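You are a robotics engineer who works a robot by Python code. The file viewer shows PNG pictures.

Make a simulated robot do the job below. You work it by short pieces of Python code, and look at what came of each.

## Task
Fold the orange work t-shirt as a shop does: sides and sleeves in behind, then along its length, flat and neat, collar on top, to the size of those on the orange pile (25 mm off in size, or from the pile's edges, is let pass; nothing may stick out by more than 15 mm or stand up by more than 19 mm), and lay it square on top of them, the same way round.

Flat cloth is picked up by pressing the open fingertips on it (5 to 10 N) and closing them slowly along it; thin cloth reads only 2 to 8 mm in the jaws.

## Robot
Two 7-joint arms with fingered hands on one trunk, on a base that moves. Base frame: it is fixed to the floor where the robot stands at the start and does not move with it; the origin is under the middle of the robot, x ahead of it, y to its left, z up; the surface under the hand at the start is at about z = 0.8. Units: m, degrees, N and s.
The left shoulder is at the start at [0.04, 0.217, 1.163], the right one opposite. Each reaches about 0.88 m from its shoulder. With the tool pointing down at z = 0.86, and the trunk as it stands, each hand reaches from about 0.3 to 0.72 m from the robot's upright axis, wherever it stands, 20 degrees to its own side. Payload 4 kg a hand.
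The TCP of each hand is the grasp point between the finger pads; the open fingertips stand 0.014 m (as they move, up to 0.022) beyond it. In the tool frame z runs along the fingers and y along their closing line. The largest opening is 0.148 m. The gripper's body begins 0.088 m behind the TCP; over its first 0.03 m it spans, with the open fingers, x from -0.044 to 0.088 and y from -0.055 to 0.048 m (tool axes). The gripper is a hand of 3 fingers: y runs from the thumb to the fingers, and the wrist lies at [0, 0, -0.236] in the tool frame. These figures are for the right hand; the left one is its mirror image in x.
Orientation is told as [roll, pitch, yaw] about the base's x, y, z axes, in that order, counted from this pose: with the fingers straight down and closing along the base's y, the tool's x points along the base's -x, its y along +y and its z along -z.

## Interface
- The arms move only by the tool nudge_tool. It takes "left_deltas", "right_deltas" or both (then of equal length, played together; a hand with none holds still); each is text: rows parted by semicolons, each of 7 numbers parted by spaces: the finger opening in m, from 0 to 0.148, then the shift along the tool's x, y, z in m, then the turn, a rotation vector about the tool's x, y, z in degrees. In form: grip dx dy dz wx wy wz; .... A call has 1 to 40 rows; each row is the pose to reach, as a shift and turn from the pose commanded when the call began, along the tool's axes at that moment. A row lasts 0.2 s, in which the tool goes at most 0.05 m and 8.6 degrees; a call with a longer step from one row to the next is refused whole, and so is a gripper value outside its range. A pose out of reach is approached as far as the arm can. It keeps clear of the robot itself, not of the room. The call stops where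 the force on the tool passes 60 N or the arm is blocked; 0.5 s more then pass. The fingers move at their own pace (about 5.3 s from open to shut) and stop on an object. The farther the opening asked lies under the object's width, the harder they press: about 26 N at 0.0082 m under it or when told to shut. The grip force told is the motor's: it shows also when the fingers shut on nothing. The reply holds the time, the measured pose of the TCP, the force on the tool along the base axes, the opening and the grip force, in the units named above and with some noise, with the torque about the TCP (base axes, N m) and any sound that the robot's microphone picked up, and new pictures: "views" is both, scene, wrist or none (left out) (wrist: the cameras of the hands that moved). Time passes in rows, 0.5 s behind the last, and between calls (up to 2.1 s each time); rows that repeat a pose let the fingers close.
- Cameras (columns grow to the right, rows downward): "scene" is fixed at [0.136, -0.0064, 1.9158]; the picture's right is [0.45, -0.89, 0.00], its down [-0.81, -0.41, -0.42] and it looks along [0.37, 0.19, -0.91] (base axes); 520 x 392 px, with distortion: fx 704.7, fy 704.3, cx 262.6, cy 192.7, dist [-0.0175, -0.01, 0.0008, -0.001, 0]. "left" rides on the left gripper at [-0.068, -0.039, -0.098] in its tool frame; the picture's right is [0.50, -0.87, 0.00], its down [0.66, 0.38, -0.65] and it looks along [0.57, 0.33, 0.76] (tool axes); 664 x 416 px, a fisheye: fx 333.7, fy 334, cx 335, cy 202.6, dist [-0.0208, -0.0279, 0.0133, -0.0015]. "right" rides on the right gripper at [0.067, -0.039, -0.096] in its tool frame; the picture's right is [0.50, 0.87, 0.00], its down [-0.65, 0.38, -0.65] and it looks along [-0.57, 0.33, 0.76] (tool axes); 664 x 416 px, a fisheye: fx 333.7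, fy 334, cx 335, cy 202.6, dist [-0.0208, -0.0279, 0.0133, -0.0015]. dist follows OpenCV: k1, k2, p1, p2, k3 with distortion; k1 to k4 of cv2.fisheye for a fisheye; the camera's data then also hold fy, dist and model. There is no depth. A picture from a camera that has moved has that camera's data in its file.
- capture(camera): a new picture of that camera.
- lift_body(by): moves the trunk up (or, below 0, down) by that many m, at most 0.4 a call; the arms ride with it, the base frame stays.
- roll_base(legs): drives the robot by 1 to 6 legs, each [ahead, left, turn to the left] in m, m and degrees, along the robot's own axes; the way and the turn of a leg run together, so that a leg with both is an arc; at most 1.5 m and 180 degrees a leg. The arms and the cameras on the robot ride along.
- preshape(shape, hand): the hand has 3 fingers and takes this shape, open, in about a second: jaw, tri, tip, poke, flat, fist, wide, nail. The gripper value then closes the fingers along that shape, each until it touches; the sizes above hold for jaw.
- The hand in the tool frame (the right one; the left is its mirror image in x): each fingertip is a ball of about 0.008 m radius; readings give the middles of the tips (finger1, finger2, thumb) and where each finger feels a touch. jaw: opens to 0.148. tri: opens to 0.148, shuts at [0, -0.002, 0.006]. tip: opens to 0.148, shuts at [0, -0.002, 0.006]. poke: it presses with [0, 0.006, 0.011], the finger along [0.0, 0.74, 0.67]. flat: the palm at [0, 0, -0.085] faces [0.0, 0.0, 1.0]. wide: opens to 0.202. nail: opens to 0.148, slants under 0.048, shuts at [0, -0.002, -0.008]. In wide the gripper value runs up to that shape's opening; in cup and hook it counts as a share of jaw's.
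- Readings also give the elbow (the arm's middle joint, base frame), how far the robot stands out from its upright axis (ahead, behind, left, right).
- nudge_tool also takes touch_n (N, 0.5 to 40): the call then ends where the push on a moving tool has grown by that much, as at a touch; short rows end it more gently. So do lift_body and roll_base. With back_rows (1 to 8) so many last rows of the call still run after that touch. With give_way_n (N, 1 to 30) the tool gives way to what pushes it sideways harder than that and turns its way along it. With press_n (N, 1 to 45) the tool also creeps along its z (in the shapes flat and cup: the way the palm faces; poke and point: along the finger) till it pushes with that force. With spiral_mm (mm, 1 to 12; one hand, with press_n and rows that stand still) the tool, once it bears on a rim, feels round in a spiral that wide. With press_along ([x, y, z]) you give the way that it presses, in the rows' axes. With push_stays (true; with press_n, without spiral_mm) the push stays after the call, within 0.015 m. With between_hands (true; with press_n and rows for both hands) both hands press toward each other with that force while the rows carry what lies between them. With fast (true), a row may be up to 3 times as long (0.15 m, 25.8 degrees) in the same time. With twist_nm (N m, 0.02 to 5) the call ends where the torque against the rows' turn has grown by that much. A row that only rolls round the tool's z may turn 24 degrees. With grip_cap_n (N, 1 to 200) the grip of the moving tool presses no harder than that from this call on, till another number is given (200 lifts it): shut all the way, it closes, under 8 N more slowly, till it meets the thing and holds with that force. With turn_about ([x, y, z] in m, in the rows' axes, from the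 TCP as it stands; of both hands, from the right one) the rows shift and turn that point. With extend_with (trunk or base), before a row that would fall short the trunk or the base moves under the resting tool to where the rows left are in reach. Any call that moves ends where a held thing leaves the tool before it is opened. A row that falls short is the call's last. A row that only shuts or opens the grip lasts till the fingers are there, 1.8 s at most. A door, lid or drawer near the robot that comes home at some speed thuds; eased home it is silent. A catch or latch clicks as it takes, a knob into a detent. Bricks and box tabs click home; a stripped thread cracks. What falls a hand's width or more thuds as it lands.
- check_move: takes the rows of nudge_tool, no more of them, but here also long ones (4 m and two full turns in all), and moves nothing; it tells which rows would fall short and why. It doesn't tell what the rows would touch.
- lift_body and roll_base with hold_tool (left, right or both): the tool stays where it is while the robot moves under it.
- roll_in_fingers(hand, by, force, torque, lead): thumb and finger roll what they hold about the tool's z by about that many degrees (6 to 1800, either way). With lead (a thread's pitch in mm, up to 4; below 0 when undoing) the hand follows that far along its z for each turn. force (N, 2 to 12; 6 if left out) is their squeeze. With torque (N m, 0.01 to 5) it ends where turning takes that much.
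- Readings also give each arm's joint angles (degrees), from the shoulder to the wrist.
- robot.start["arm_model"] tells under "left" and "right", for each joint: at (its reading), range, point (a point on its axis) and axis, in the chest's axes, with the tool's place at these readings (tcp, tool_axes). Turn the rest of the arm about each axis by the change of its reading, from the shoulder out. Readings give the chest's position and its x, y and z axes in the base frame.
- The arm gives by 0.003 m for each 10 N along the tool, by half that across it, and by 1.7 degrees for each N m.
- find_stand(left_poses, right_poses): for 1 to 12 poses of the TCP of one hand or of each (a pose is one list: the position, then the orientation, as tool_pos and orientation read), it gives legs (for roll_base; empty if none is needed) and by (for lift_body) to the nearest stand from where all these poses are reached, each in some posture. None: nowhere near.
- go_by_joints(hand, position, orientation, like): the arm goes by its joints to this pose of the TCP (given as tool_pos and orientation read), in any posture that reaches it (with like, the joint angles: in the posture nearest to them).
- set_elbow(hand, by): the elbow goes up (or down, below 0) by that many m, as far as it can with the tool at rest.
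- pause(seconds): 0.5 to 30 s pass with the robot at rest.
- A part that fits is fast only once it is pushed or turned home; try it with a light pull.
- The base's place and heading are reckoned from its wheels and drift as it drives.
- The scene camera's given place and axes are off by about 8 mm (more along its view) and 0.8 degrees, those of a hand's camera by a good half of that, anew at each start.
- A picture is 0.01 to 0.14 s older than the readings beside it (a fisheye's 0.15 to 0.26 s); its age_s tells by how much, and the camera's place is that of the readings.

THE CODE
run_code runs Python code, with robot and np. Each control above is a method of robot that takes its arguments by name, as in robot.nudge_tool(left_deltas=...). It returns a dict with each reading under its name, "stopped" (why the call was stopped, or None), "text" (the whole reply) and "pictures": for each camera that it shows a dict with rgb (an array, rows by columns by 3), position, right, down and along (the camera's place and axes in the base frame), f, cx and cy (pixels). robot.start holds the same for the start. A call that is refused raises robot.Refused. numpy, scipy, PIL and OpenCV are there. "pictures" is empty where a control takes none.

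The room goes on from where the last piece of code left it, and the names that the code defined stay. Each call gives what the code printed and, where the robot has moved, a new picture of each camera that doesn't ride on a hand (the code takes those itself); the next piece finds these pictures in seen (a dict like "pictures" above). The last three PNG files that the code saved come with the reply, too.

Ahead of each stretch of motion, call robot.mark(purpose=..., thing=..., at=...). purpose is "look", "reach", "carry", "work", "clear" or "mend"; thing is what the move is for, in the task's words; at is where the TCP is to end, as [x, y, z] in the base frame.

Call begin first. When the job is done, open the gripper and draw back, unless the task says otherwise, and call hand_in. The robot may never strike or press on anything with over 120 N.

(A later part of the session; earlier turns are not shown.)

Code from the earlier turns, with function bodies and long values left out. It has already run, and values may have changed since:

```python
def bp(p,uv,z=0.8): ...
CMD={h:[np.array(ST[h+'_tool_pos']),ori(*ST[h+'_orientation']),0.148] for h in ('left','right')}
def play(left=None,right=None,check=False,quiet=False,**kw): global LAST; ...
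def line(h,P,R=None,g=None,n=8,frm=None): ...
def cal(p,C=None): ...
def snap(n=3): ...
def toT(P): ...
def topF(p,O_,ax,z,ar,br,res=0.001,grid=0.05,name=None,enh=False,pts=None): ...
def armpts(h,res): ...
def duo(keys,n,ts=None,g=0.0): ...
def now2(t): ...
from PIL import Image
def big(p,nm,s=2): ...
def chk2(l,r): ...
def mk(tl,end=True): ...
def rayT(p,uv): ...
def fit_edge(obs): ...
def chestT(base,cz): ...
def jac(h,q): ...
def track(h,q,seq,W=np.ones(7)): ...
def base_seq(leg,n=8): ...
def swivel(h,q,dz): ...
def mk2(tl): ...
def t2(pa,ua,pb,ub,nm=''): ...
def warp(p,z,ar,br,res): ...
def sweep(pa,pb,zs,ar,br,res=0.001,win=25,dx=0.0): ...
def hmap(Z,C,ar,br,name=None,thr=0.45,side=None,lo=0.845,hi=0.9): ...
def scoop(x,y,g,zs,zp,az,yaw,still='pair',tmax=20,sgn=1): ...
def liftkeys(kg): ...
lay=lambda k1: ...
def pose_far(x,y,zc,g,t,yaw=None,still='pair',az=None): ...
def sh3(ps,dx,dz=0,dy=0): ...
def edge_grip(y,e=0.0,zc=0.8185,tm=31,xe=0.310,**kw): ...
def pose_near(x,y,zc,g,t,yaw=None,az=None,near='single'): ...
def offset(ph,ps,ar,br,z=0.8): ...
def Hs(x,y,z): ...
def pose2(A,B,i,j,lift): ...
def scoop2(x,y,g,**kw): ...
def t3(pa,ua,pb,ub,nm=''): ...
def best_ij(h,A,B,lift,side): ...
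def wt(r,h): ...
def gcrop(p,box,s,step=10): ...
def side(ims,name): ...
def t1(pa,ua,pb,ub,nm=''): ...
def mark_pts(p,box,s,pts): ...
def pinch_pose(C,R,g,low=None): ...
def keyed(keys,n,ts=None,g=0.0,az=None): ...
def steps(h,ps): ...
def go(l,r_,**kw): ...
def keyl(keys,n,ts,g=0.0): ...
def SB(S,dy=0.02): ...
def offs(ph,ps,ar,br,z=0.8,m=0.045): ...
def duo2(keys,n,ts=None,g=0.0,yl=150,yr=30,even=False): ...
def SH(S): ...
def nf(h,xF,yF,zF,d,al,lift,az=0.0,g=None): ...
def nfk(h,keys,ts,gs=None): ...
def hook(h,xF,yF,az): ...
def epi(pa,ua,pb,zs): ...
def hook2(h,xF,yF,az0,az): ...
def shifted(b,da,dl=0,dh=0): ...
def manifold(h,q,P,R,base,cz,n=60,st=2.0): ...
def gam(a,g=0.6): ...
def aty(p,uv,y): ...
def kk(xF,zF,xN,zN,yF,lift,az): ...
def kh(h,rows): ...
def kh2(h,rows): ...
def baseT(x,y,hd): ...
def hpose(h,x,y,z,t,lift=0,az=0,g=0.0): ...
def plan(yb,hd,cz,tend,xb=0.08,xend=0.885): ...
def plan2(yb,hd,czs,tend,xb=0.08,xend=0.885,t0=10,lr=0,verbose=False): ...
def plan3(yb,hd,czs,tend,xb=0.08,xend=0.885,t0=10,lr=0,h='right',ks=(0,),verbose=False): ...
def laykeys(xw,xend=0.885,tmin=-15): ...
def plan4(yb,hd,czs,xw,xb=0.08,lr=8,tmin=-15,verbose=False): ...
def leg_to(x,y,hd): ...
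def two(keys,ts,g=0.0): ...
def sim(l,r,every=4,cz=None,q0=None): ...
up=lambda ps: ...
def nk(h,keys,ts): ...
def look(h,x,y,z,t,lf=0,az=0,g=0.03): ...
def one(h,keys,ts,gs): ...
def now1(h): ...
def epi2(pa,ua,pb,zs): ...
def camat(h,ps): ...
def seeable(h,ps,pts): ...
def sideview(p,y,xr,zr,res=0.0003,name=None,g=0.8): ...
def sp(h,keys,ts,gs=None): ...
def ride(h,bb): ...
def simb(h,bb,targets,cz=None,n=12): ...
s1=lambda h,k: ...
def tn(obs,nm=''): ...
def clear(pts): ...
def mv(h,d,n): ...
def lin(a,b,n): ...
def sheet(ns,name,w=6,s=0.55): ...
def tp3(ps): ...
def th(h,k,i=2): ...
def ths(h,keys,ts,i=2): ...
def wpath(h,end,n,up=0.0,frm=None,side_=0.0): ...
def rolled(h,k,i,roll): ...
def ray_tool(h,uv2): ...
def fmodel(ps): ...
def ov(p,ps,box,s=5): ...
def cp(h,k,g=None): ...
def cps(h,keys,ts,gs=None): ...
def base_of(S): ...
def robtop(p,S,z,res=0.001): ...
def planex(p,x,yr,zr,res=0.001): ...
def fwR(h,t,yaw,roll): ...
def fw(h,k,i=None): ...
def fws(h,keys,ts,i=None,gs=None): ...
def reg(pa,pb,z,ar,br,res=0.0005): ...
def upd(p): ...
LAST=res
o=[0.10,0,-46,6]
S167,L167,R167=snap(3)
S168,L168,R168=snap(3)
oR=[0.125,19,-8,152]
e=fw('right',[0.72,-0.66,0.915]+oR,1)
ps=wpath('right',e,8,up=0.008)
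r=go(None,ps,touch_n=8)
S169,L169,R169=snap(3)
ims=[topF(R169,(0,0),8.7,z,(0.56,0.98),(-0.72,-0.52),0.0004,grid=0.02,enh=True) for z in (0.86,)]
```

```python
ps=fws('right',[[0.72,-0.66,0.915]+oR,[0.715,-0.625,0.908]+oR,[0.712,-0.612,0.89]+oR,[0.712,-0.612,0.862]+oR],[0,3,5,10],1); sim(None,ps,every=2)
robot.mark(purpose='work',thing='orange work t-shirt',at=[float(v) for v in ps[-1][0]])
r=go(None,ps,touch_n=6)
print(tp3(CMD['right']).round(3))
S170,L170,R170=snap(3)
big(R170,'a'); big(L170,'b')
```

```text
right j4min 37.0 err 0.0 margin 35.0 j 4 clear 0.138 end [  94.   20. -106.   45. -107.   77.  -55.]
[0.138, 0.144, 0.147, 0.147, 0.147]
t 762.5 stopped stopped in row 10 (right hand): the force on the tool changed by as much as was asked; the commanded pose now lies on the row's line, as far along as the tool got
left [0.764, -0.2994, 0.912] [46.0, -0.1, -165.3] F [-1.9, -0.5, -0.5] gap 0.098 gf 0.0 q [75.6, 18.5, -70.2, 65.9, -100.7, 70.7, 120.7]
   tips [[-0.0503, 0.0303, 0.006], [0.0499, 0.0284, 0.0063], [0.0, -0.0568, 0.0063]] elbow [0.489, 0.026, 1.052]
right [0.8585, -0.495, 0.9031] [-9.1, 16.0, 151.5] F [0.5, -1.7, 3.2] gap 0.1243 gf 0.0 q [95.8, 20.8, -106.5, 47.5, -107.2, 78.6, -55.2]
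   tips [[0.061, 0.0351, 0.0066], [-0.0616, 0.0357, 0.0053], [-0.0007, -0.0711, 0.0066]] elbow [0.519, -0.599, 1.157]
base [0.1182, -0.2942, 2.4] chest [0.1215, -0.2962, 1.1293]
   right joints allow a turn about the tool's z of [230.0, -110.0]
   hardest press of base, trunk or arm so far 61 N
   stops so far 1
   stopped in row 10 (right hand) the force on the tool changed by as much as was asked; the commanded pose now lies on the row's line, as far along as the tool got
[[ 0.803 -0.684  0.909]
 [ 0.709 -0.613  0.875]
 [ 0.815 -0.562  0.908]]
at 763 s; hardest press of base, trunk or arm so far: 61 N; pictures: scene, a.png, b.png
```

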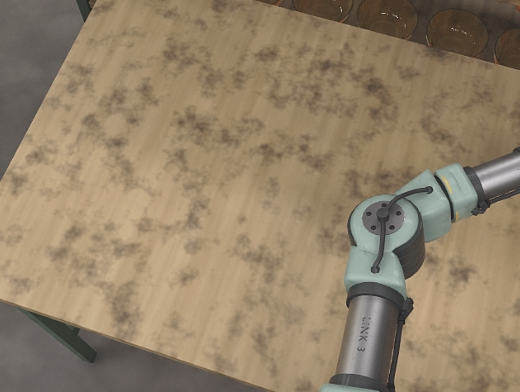

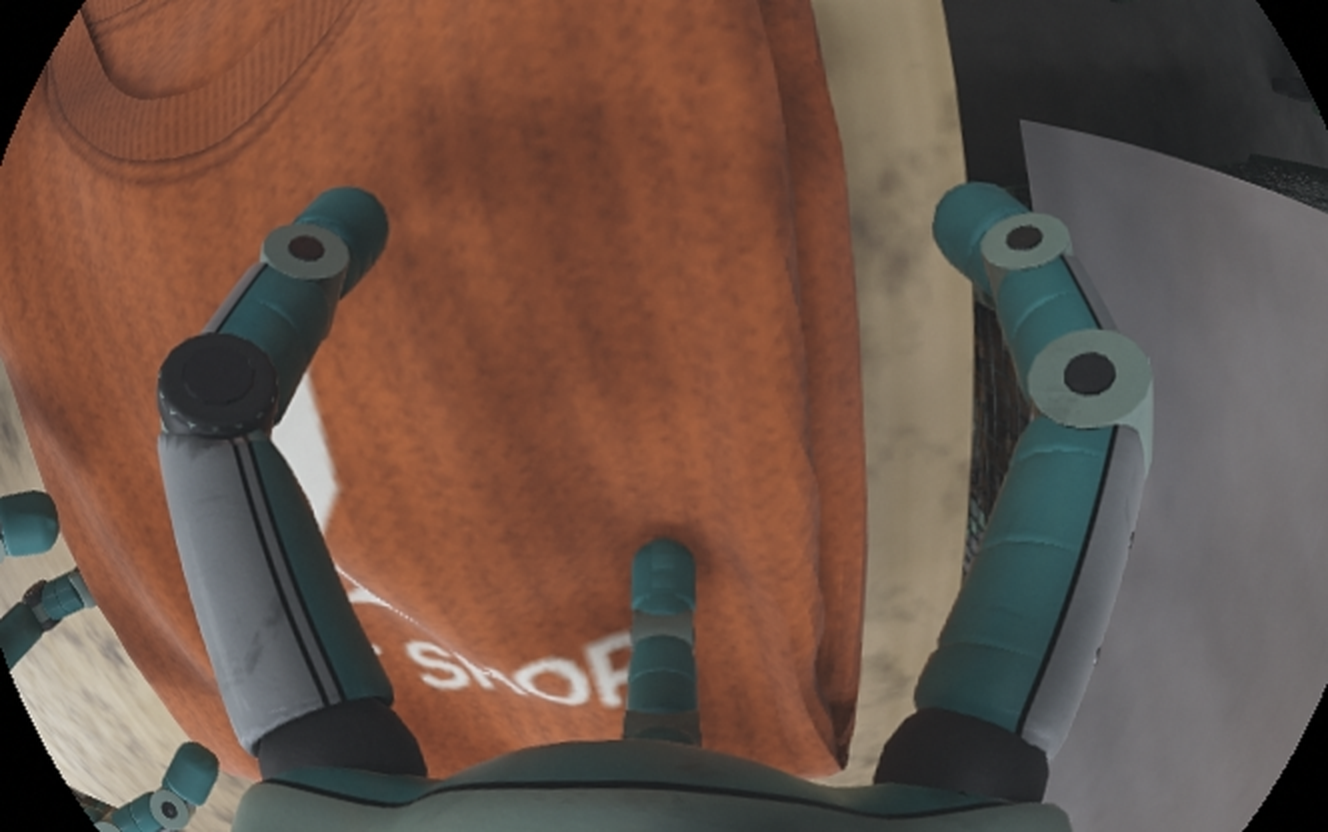

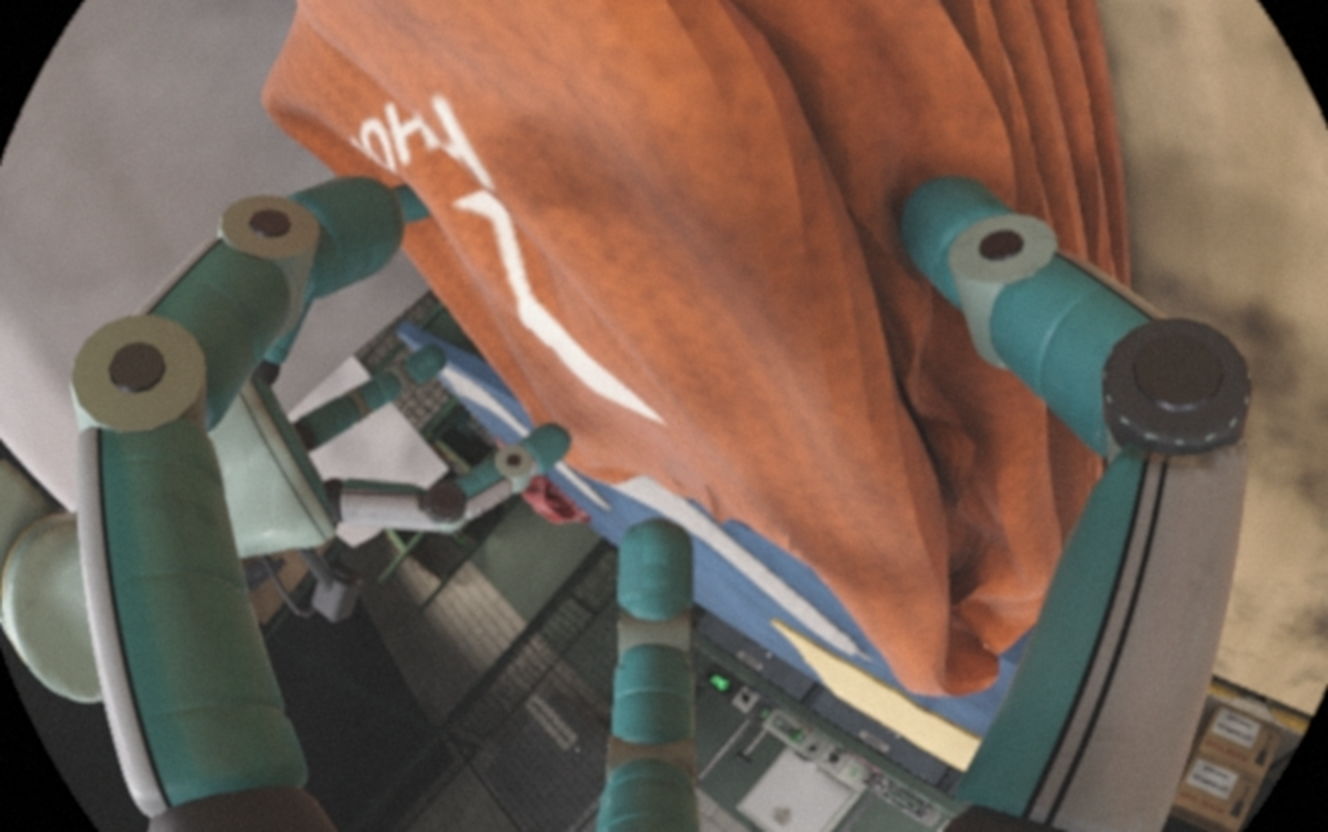

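```python
print(LAST['time_s'])
print(tp3(CMD['left']).round(3).tolist(), tp3(CMD['right']).round(3).tolist())
dn=(CMD['right'][1].T@np.array([0,0,-1.])).round(3).tolist(); print(dn)
robot.mark(purpose='work',thing='orange work t-shirt',at=[float(v) for v in CMD['right'][0]])
r=play(None,[tuple(CMD['right'])]*3,press_n=7,press_along=dn,push_stays=True)
print(tp3(CMD['right']).round(3))
```

```text
762.5
[[0.762, -0.43, 0.929], [0.663, -0.441, 0.929], [0.706, -0.376, 0.866]] [[0.803, -0.684, 0.909], [0.709, -0.613, 0.875], [0.815, -0.562, 0.908]]
[-0.276, 0.152, 0.949]
t 763.5 stopped None
left [0.7639, -0.2988, 0.9123] [46.0, 0.0, -165.3] F [-2.0, -0.2, -0.5] gap 0.098 gf 0.0 q [75.6, 18.5, -70.2, 65.9, -100.7, 70.6, 120.6]
   tips [[-0.0503, 0.0303, 0.006], [0.0499, 0.0284, 0.0063], [0.0, -0.0568, 0.0063]] elbow [0.489, 0.026, 1.052]
right [0.8584, -0.4951, 0.9027] [-9.1, 16.1, 151.4] F [0.7, -1.5, 5.5] gap 0.1249 gf 0.0 q [95.7, 20.8, -106.4, 47.4, -107.2, 78.5, -55.2]
   tips [[0.061, 0.0351, 0.0066], [-0.0616, 0.0357, 0.0053], [-0.0007, -0.0711, 0.0066]] elbow [0.519, -0.599, 1.157]
base [0.1182, -0.2942, 2.4] chest [0.1211, -0.296, 1.1294]
   left_mean force [-1.94, -0.22, -0.48]
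   right_mean force [0.64, -1.39, 4.34]
   right_still pressing with 7
   right joints allow a turn about the tool's z of [230.0, -110.0]
   hardest press of base, trunk or arm so far 61 N
   stops so far 1
[[ 0.802 -0.684  0.909]
 [ 0.709 -0.613  0.875]
 [ 0.815 -0.562  0.908]]
at 764 s; hardest press of base, trunk or arm so far: 61 N; pictures: scene
```

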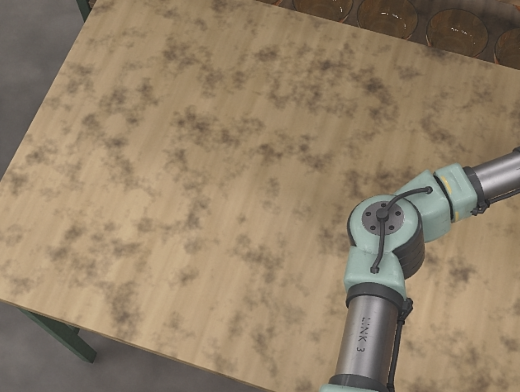

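```python
o2=[0.10,0,-52,6]; o3=[0.10,0,-57,6]
ps=ths('left',[[0.706,-0.376,0.866]+o,[0.706,-0.388,0.867]+o2,[0.706,-0.403,0.868]+o3],[0,4,9]); sim(ps,None)
robot.mark(purpose='work',thing='orange work t-shirt',at=[float(v) for v in ps[-1][0]])
r=go(ps,None,touch_n=5)
print(tp3(CMD['left']).round(3))
S171,L171,R171=snap(3)
big(L171,'a'); big(R171,'b')
M=reg(R170,R171,0.878,(0.62,0.90),(-0.68,-0.40))
```

```text
left j4min 65.0 err 0.0 margin 41.0 j 2 clear 0.572 end [ 69.  18. -63.  66. -96.  64. 116.]
t 765.2 stopped stopped in row 6 (left hand): the force on the tool changed by as much as was asked; the commanded pose now lies on the row's line, as far along as the tool got
left [0.7642, -0.303, 0.9164] [50.6, 0.1, -165.2] F [-2.4, 0.4, -0.7] gap 0.0983 gf 0.0 q [73.1, 19.3, -67.3, 67.0, -98.8, 67.7, 119.5]
   tips [[-0.0503, 0.0303, 0.006], [0.0499, 0.0284, 0.0063], [0.0005, -0.0564, 0.0057]] elbow [0.484, 0.031, 1.039]
right [0.8584, -0.4953, 0.9017] [-9.1, 16.0, 151.5] F [1.0, -1.6, 7.1] gap 0.124 gf 0.1 q [95.5, 20.6, -106.4, 46.9, -107.1, 78.5, -55.6]
   tips [[0.061, 0.0351, 0.0066], [-0.0616, 0.0357, 0.0053], [-0.0007, -0.0711, 0.0066]] elbow [0.519, -0.598, 1.156]
base [0.1182, -0.2942, 2.4] chest [0.1207, -0.296, 1.1294]
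   right_still pressing with 7
   left joints allow a turn about the tool's z of [290.0, -50.0]
   hardest press of base, trunk or arm so far 61 N
   stops so far 1
   stopped in row 6 (left hand) the force on the tool changed by as much as was asked; the commanded pose now lies on the row's line, as far along as the tool got
[[ 0.762 -0.433  0.935]
 [ 0.662 -0.443  0.935]
 [ 0.706 -0.383  0.868]]
n 1907 rot -0.08 scale 0.9953 shifts [[0.001, -0.0006], [-0.0002, -0.0017], [-0.0006, -0.0003]]
at 765 s; hardest press of base, trunk or arm so far: 61 N; pictures: scene, a.png, b.png
```

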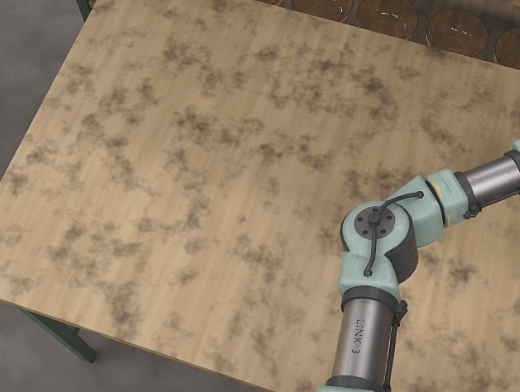

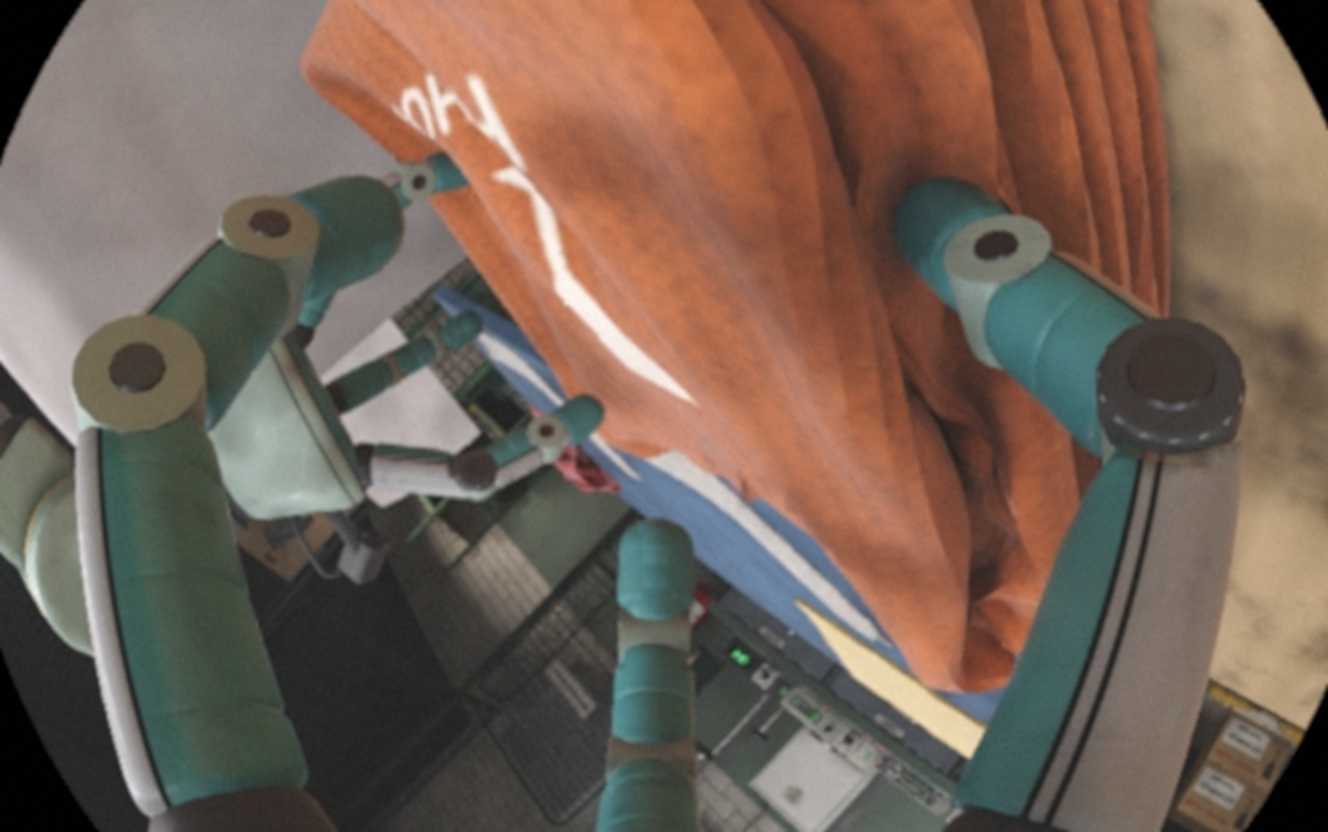

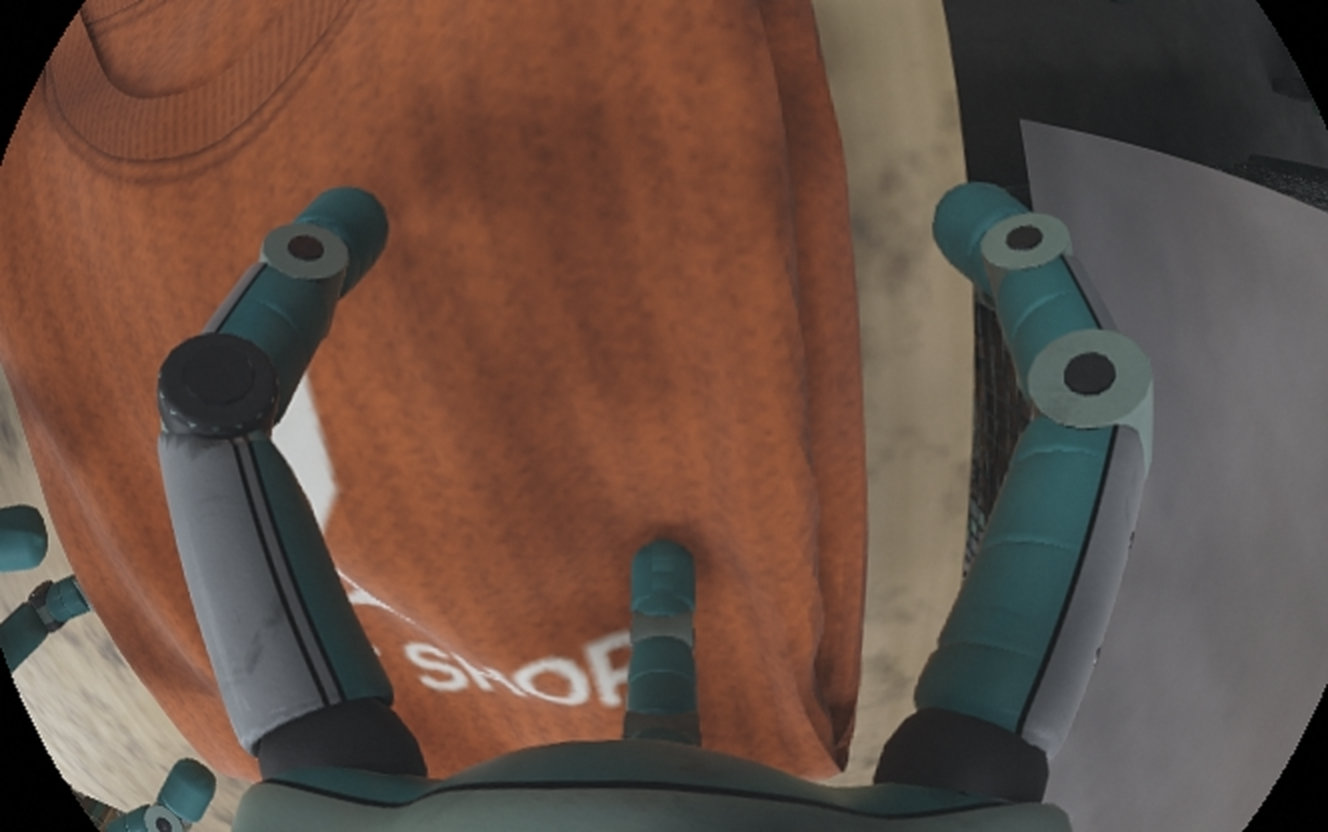

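```python
ar=(0.64,0.92); br=(-0.46,-0.33)
ims=[topF(p,(0,0),8.7,0.856,ar,br,0.0004,grid=0.02,enh=True) for p in (L167,L170,L171)]
side(ims,'a.png')
a=gcrop(L171,(380,0,600,360),3); Image.fromarray(a[::-1,::-1]).save('b.png')
```

```text
at 765 s; hardest press of base, trunk or arm so far: 61 N; pictures: a.png, b.png
```

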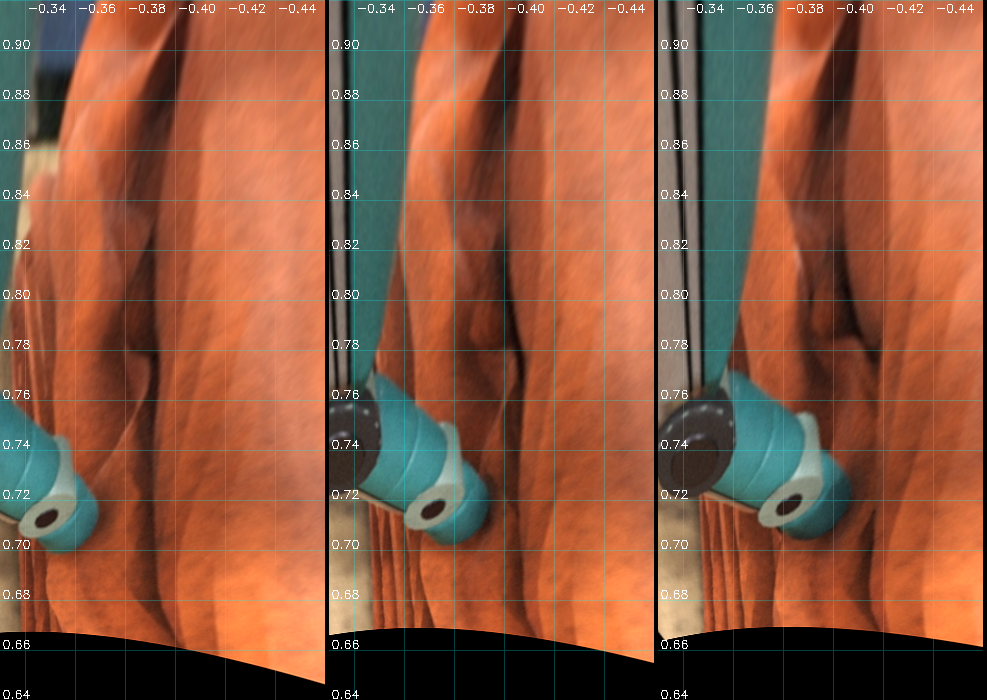

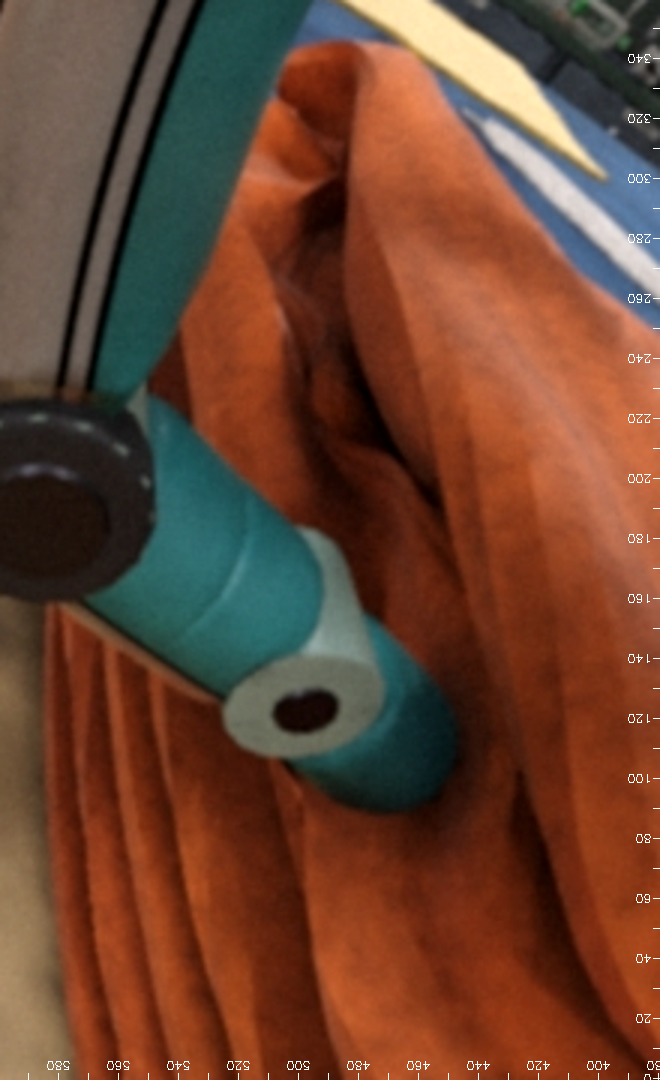

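```python
o4=[0.10,0,-52,18]
ps=ths('left',[[0.706,-0.383,0.868,0.10,0,-50.6,6],[0.706,-0.381,0.877,0.10,0,-51,6],[0.712,-0.358,0.882,0.10,0,-51,8],[0.75,-0.342,0.885,0.10,0,-52,13],[0.79,-0.345,0.883]+o4],[0,2,5,8,11]); sim(ps,None); print(steps('left',ps))
robot.mark(purpose='reach',thing='orange work t-shirt',at=[float(v) for v in ps[-1][0]])
r=go(ps,None)
S172,L172,R172=snap(3)
big(L172,'a')
ar=(0.66,0.96); br=(-0.46,-0.32)
ims=[topF(p,(0,0),8.7,0.858,ar,br,0.0004,grid=0.02,enh=True) for p in (L171,L172)]
side(ims,'b.png')
```

```text
left j4min 46.0 err 0.0 margin 38.0 j 2 clear 0.58 end [ 76.  15. -65.  46. -97.  67. 113.]
(np.float64(0.0171), np.float64(1.89))
t 768.2 stopped None
left [0.8467, -0.2489, 0.9319] [52.1, -0.3, -153.6] F [-2.5, 0.5, -1.0] gap 0.098 gf 0.0 q [76.9, 15.5, -64.7, 46.8, -96.4, 67.2, 113.8]
   tips [[-0.0503, 0.0303, 0.006], [0.0499, 0.0284, 0.0063], [0.0002, -0.0572, 0.0051]] elbow [0.495, 0.008, 1.061]
right [0.8589, -0.4955, 0.9026] [-9.0, 16.2, 151.5] F [1.8, -2.2, 6.6] gap 0.1252 gf 0.1 q [95.7, 20.7, -106.5, 47.3, -107.3, 78.5, -55.2]
   tips [[0.061, 0.0351, 0.0066], [-0.0621, 0.0349, 0.006], [-0.0007, -0.0711, 0.0066]] elbow [0.519, -0.598, 1.157]
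base [0.1182, -0.2942, 2.4] chest [0.1211, -0.2959, 1.1293]
   right_still pressing with 7
   left joints allow a turn about the tool's z of [280.0, -60.0]
   hardest press of base, trunk or arm so far 61 N
   stops so far 1
at 768 s; hardest press of base, trunk or arm so far: 61 N; pictures: scene, a.png, b.png
```

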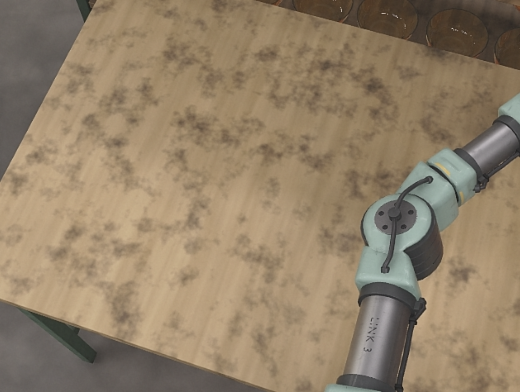

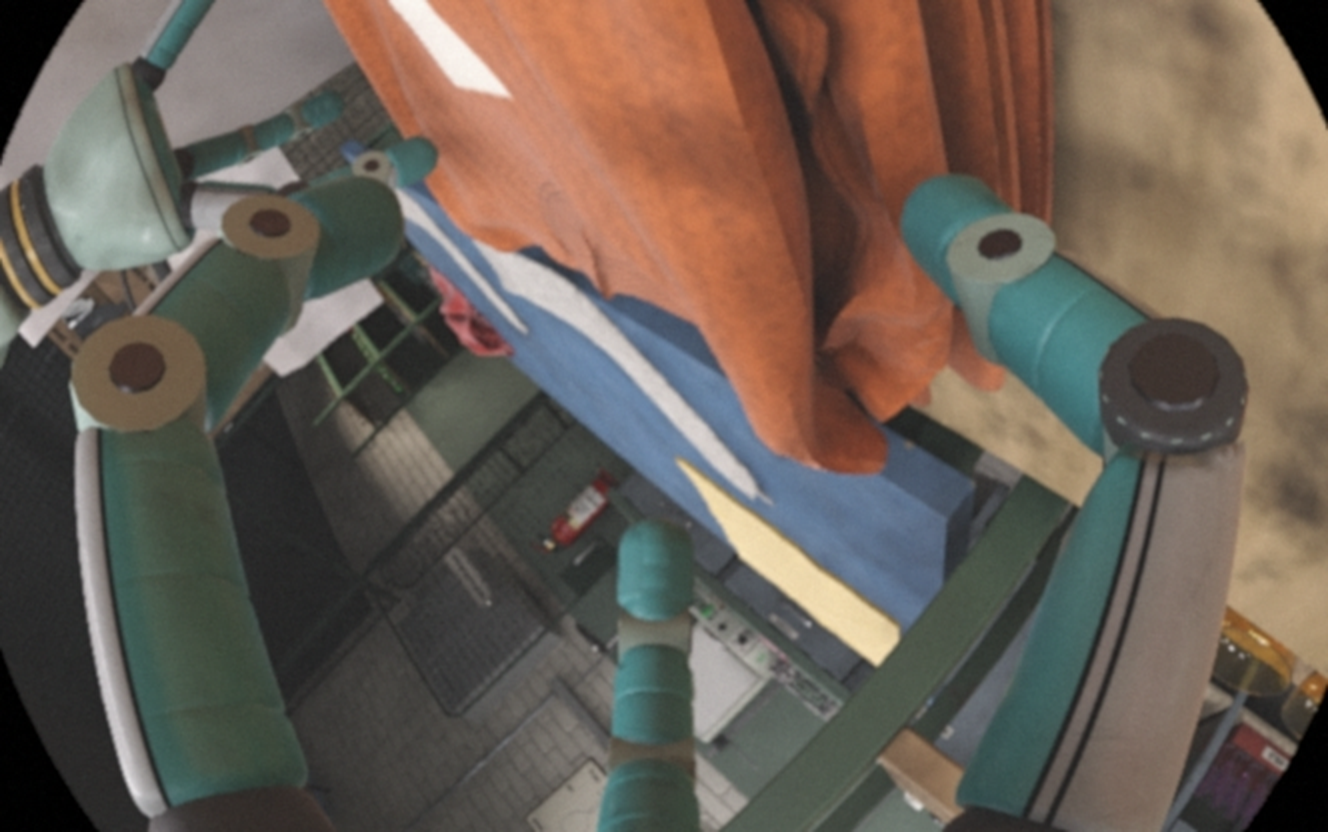

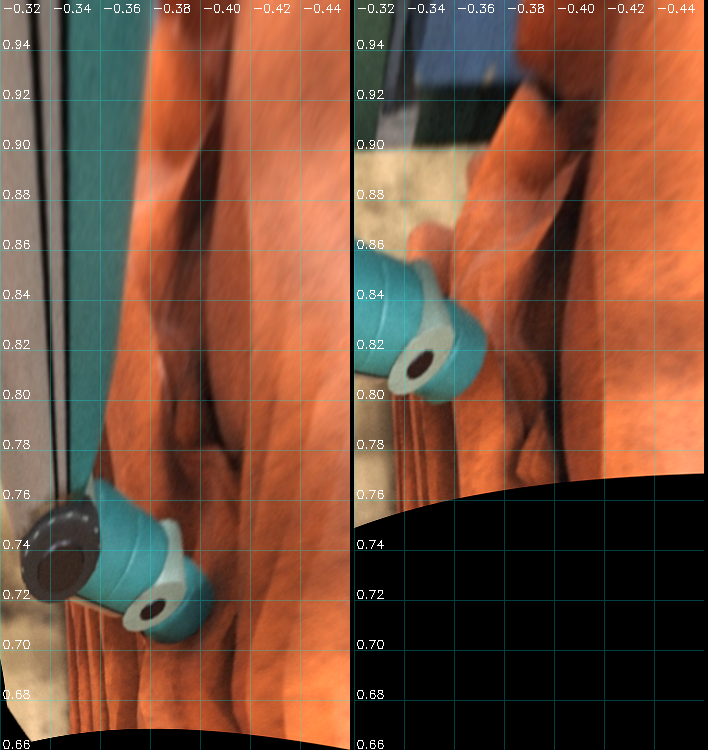

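```python
o5=[0.10,0,-56,19]
ps=ths('left',[[0.79,-0.345,0.883]+o4,[0.798,-0.356,0.871]+o4,[0.80,-0.365,0.867]+o4,[0.80,-0.380,0.870]+o5,[0.80,-0.394,0.873]+o5],[0,3,5,8,11]); sim(ps,None)
robot.mark(purpose='work',thing='orange work t-shirt',at=[float(v) for v in ps[-1][0]])
r=go(ps,None,touch_n=3.5)
print(tp3(CMD['left']).round(3))
S173,L173,R173=snap(3)
big(L173,'a')
ims=[topF(p,(0,0),8.7,0.858,ar,br,0.0004,grid=0.02,enh=True) for p in (L172,L173)]
side(ims,'b.png')
M=reg(R171,R173,0.878,(0.62,0.90),(-0.68,-0.40))
```

```text
left j4min 35.0 err 0.0 margin 31.0 j 2 clear 0.577 end [ 75.   8. -62.  37. -94.  62. 110.]
t 771.7 stopped None
left [0.8629, -0.2913, 0.9245] [56.1, -0.1, -152.3] F [-2.3, 0.2, -1.0] gap 0.098 gf 0.0 q [75.7, 9.1, -62.4, 39.7, -94.5, 61.8, 111.8]
   tips [[-0.0503, 0.0303, 0.006], [0.0499, 0.0284, 0.0063], [-0.0003, -0.0581, 0.0064]] elbow [0.501, -0.032, 1.053]
right [0.8586, -0.4952, 0.9024] [-9.0, 16.1, 151.4] F [1.1, -1.5, 7.3] gap 0.1252 gf 0.0 q [95.7, 20.7, -106.5, 47.3, -107.3, 78.5, -55.2]
   tips [[0.061, 0.0351, 0.0066], [-0.0617, 0.0343, 0.006], [-0.0007, -0.0711, 0.0066]] elbow [0.519, -0.598, 1.156]
base [0.1182, -0.2942, 2.4] chest [0.121, -0.2959, 1.1294]
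   right_still pressing with 7
   left joints allow a turn about the tool's z of [280.0, -60.0]
   hardest press of base, trunk or arm so far 61 N
   stops so far 1
[[ 0.863 -0.424  0.945]
 [ 0.768 -0.456  0.945]
 [ 0.8   -0.394  0.873]]
n 1625 rot -0.09 scale 0.9969 shifts [[0.0001, -0.0001], [-0.0006, -0.001], [-0.0011, -0.0001]]
at 772 s; hardest press of base, trunk or arm so far: 61 N; pictures: scene, a.png, b.png
```

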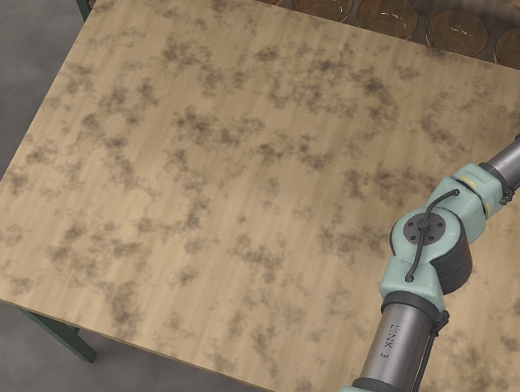

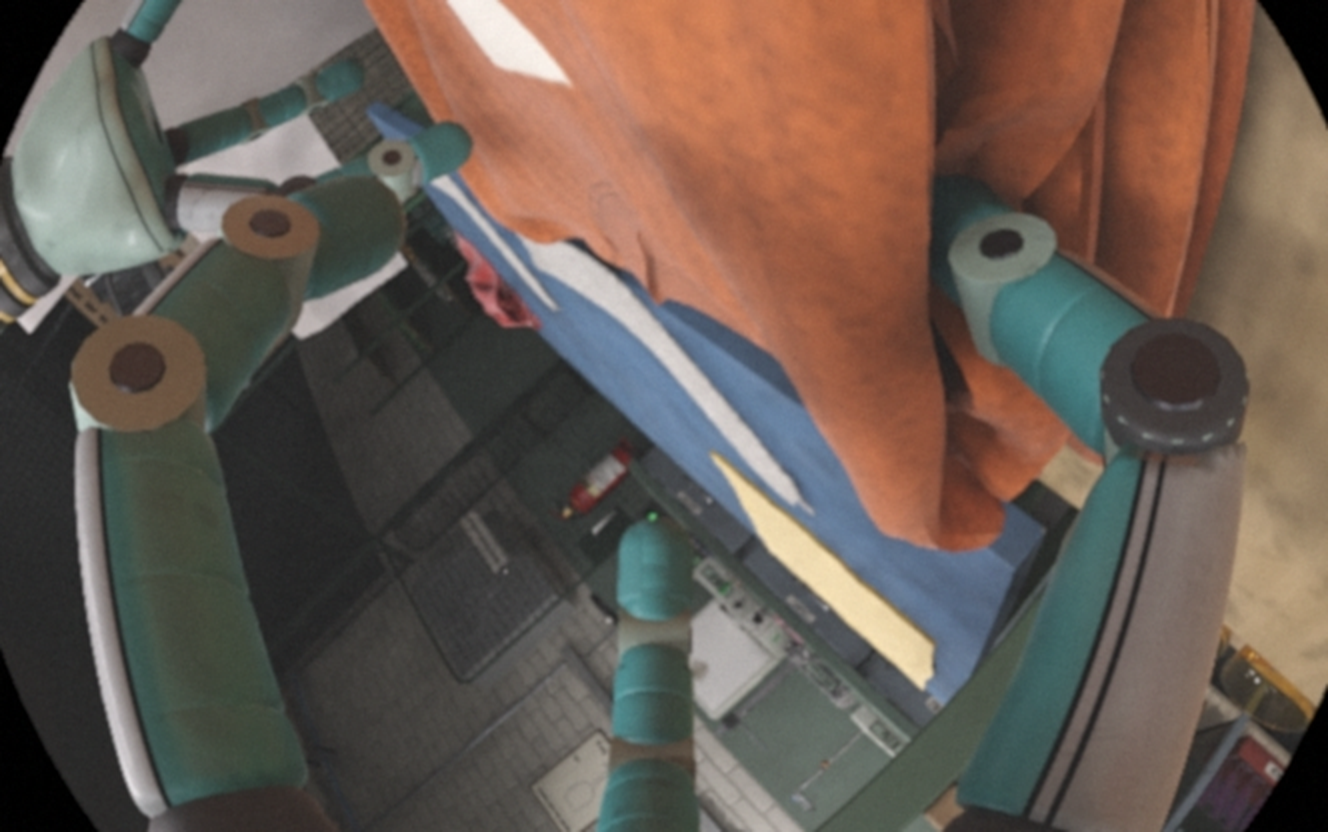

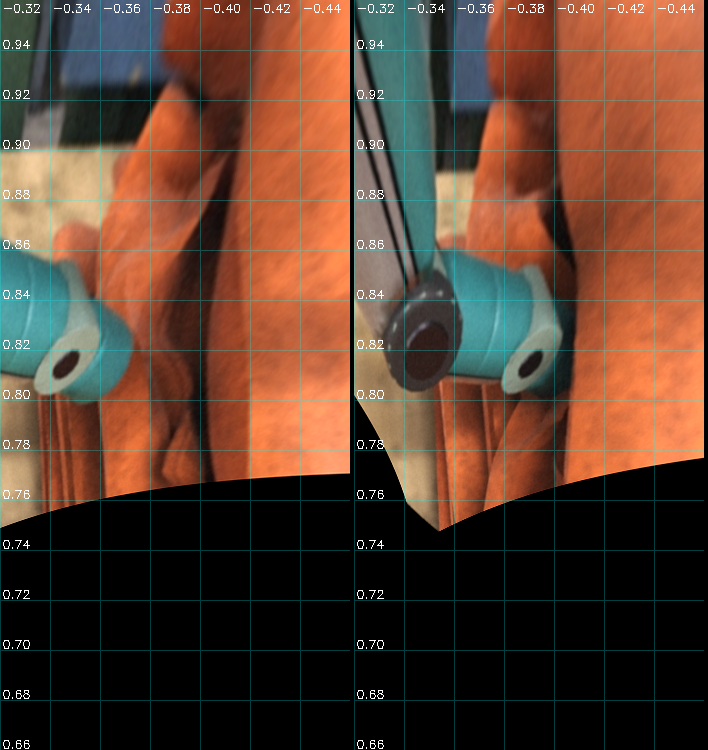

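```python
ps=ths('left',[[0.80,-0.394,0.873]+o5,[0.80,-0.405,0.874]+o5,[0.80,-0.400,0.880]+o5,[0.797,-0.372,0.882]+o5,[0.785,-0.335,0.884,0.10,0,-52,16]],[0,2,4,7,10])
e=s1('left',[0.715,-0.325,0.885,0.10,0,-12,2])
ps2=wpath('left',e,11,frm=ps[-1],up=0.0)
print(np.array([tp3(p).ravel() for p in ps2]).round(3)); sim(ps+ps2,None); print(steps('left',ps+ps2))
print(seeable('left',e,[(0.6,-0.36,0.86),(0.75,-0.36,0.86),(0.92,-0.36,0.86)]))
```

```text
[[ 0.843 -0.372  0.946  0.746 -0.398  0.946  0.78  -0.331  0.88 ]
 [ 0.836 -0.371  0.939  0.739 -0.396  0.938  0.774 -0.326  0.875]
 [ 0.828 -0.369  0.93   0.73  -0.391  0.929  0.766 -0.318  0.87 ]
 [ 0.819 -0.366  0.921  0.721 -0.386  0.919  0.758 -0.309  0.866]
 [ 0.809 -0.361  0.912  0.711 -0.378  0.91   0.749 -0.299  0.863]
 [ 0.8   -0.356  0.904  0.701 -0.37   0.902  0.741 -0.288  0.86 ]
 [ 0.791 -0.349  0.898  0.691 -0.36   0.896  0.733 -0.277  0.86 ]
 [ 0.782 -0.341  0.893  0.683 -0.35   0.891  0.726 -0.265  0.861]
 [ 0.775 -0.334  0.889  0.675 -0.341  0.888  0.72  -0.255  0.863]
 [ 0.769 -0.328  0.886  0.669 -0.333  0.886  0.715 -0.247  0.865]
 [ 0.765 -0.323  0.885  0.665 -0.327  0.885  0.712 -0.24   0.867]]
left j4min 35.0 err 0.0 margin 29.0 j 2 clear 0.565 end [  89.   16.  -92.   57. -110.   94.  110.]
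(np.float64(0.0135), np.float64(4.8))
([[86.0, 13.0], [266.0, 230.0], [380.0, 342.0]], [0.651, -0.24, 0.963], 'lowest tip', np.float64(0.859))
at 772 s; hardest press of base, trunk or arm so far: 61 N; pictures: none, as the robot has not moved
```

```python
ps2=wpath('left',e,11,frm=ps[-1],up=0.012)
for k in ([0.735,-0.53,0.92,0.105,0,-8,152],[0.725,-0.53,0.92,0.105,2,-8,152],[0.715,-0.53,0.915,0.105,0,-8,152]):
    eR=fw('right',k); P0,R0,g0=CMD['right']; upp=(P0+np.array([0,0,0.03]),R0,g0)
    pr=[tuple(CMD['right'])]*8+line('right',upp[0],upp[1],upp[2],3)+wpath('right',eR,10,up=0.005,frm=upp)
    print(k,len(pr)); sim(None,pr,every=4); print(np.array([tp3(p).ravel() for p in pr[10::2]]).round(3))
    print(seeable('right',eR,[(0.6,-0.66,0.86),(0.75,-0.66,0.86),(0.6,-0.36,0.86),(0.75,-0.36,0.86),(0.85,-0.5,0.88)]))
```

```text
[0.735, -0.53, 0.92, 0.105, 0, -8, 152] 21
right j4min -49.0 err 0.0707 margin -51.0 j 4 clear 0.145 end [  85.  -26. -121.  -49. -104.  129. -124.]
[0.145, 0.145, 0.145, 0.159, 0.205, 0.287]
[[ 0.802 -0.684  0.939  0.709 -0.613  0.905  0.815 -0.562  0.938]
 [ 0.796 -0.668  0.936  0.704 -0.599  0.908  0.809 -0.55   0.936]
 [ 0.787 -0.647  0.933  0.696 -0.579  0.913  0.799 -0.532  0.932]
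 [ 0.777 -0.623  0.928  0.687 -0.557  0.917  0.788 -0.511  0.928]
 [ 0.767 -0.601  0.923  0.679 -0.537  0.919  0.778 -0.493  0.923]
 [ 0.76  -0.585  0.92   0.675 -0.524  0.92   0.771 -0.481  0.92 ]]
([[497.0, 255.0], [539.0, 92.0], [172.0, 276.0], [95.0, 143.0], [228.0, -70.0]], [0.821, -0.544, 1.031], 'lowest tip', np.float64(0.912))
[0.725, -0.53, 0.92, 0.105, 2, -8, 152] 21
right j4min 37.0 err 0.0 margin 32.0 j 2 clear 0.145 end [  98.    9. -111.   37. -102.  101.  -65.]
[0.145, 0.145, 0.145, 0.156, 0.187, 0.216]
[[ 0.802 -0.684  0.939  0.709 -0.613  0.905  0.815 -0.562  0.938]
 [ 0.795 -0.668  0.937  0.702 -0.599  0.908  0.807 -0.55   0.936]
 [ 0.783 -0.647  0.934  0.692 -0.579  0.913  0.795 -0.532  0.933]
 [ 0.77  -0.623  0.93   0.681 -0.557  0.916  0.782 -0.511  0.929]
 [ 0.758 -0.601  0.925  0.671 -0.537  0.917  0.77  -0.493  0.924]
 [ 0.75  -0.585  0.921  0.665 -0.524  0.918  0.761 -0.481  0.921]]
([[500.0, 252.0], [539.0, 79.0], [167.0, 275.0], [90.0, 134.0], [228.0, -84.0]], [0.807, -0.543, 1.034], 'lowest tip', np.float64(0.91))
[0.715, -0.53, 0.915, 0.105, 0, -8, 152] 21
right j4min 39.0 err 0.0 margin 33.0 j 2 clear 0.145 end [  98.   10. -111.   39. -101.  102.  -65.]
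[0.145, 0.145, 0.145, 0.156, 0.185, 0.211]
[[ 0.802 -0.684  0.939  0.709 -0.613  0.905  0.815 -0.562  0.938]
 [ 0.793 -0.668  0.936  0.701 -0.599  0.907  0.806 -0.55   0.935]
 [ 0.78  -0.647  0.931  0.688 -0.579  0.911  0.792 -0.532  0.931]
 [ 0.764 -0.623  0.925  0.674 -0.557  0.913  0.776 -0.511  0.925]
 [ 0.75  -0.601  0.919  0.662 -0.537  0.914  0.761 -0.493  0.919]
 [ 0.74  -0.585  0.915  0.655 -0.524  0.915  0.751 -0.481  0.915]]
([[504.0, 244.0], [547.0, 65.0], [161.0, 267.0], [80.0, 124.0], [219.0, -107.0]], [0.801, -0.544, 1.026], 'lowest tip', np.float64(0.907))
at 772 s; hardest press of base, trunk or arm so far: 61 N; pictures: none, as the robot has not moved
```

```python
oD=[0.105,1,-8,152]
eR=fw('right',[0.722,-0.53,0.917]+oD); P0,R0,g0=CMD['right']; upp=(P0+np.array([0,0,0.03]),R0,g0)
pr=[tuple(CMD['right'])]*8+line('right',upp[0],upp[1],upp[2],3)+wpath('right',eR,10,up=0.005,frm=upp)
robot.mark(purpose='reach',thing='orange work t-shirt',at=[float(v) for v in eR[0]])
r=go(ps+ps2,pr)
S174,L174,R174=snap(3)
big(L174,'a'); big(R174,'b')
ims=[topF(L174,(0,0),8.7,0.853,(0.58,0.96),(-0.46,-0.30),0.0004,grid=0.02,enh=True),topF(R174,(0,0),8.7,0.865,(0.54,0.92),(-0.70,-0.32),0.0004,grid=0.02,enh=True)]
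side(ims,'c.png')
```

```text
t 777.4 stopped None
left [0.7499, -0.1832, 0.885] [12.3, 0.1, -169.3] F [-0.9, 0.4, -0.5] gap 0.0983 gf 0.1 q [89.9, 17.4, -92.1, 59.1, -109.4, 93.9, 110.7]
   tips [[-0.0503, 0.0303, 0.006], [0.0499, 0.0284, 0.0063], [-0.0003, -0.0581, 0.0064]] elbow [0.5, 0.018, 1.128]
right [0.7951, -0.415, 0.9174] [-0.4, 1.5, 152.9] F [0.3, 0.0, -0.4] gap 0.1036 gf 0.1 q [98.5, 9.6, -110.6, 39.8, -101.7, 99.9, -63.5]
   tips [[0.0521, 0.0303, 0.0062], [-0.0522, 0.0293, 0.0066], [-0.0001, -0.0604, 0.0068]] elbow [0.528, -0.529, 1.174]
base [0.1182, -0.2942, 2.4] chest [0.1218, -0.2957, 1.1293]
   left joints allow a turn about the tool's z of [280.0, -70.0]
   right joints allow a turn about the tool's z of [240.0, -100.0]
   hardest press of base, trunk or arm so far 61 N
   stops so far 1
at 777 s; hardest press of base, trunk or arm so far: 61 N; pictures: scene, a.png, b.png, c.png
```

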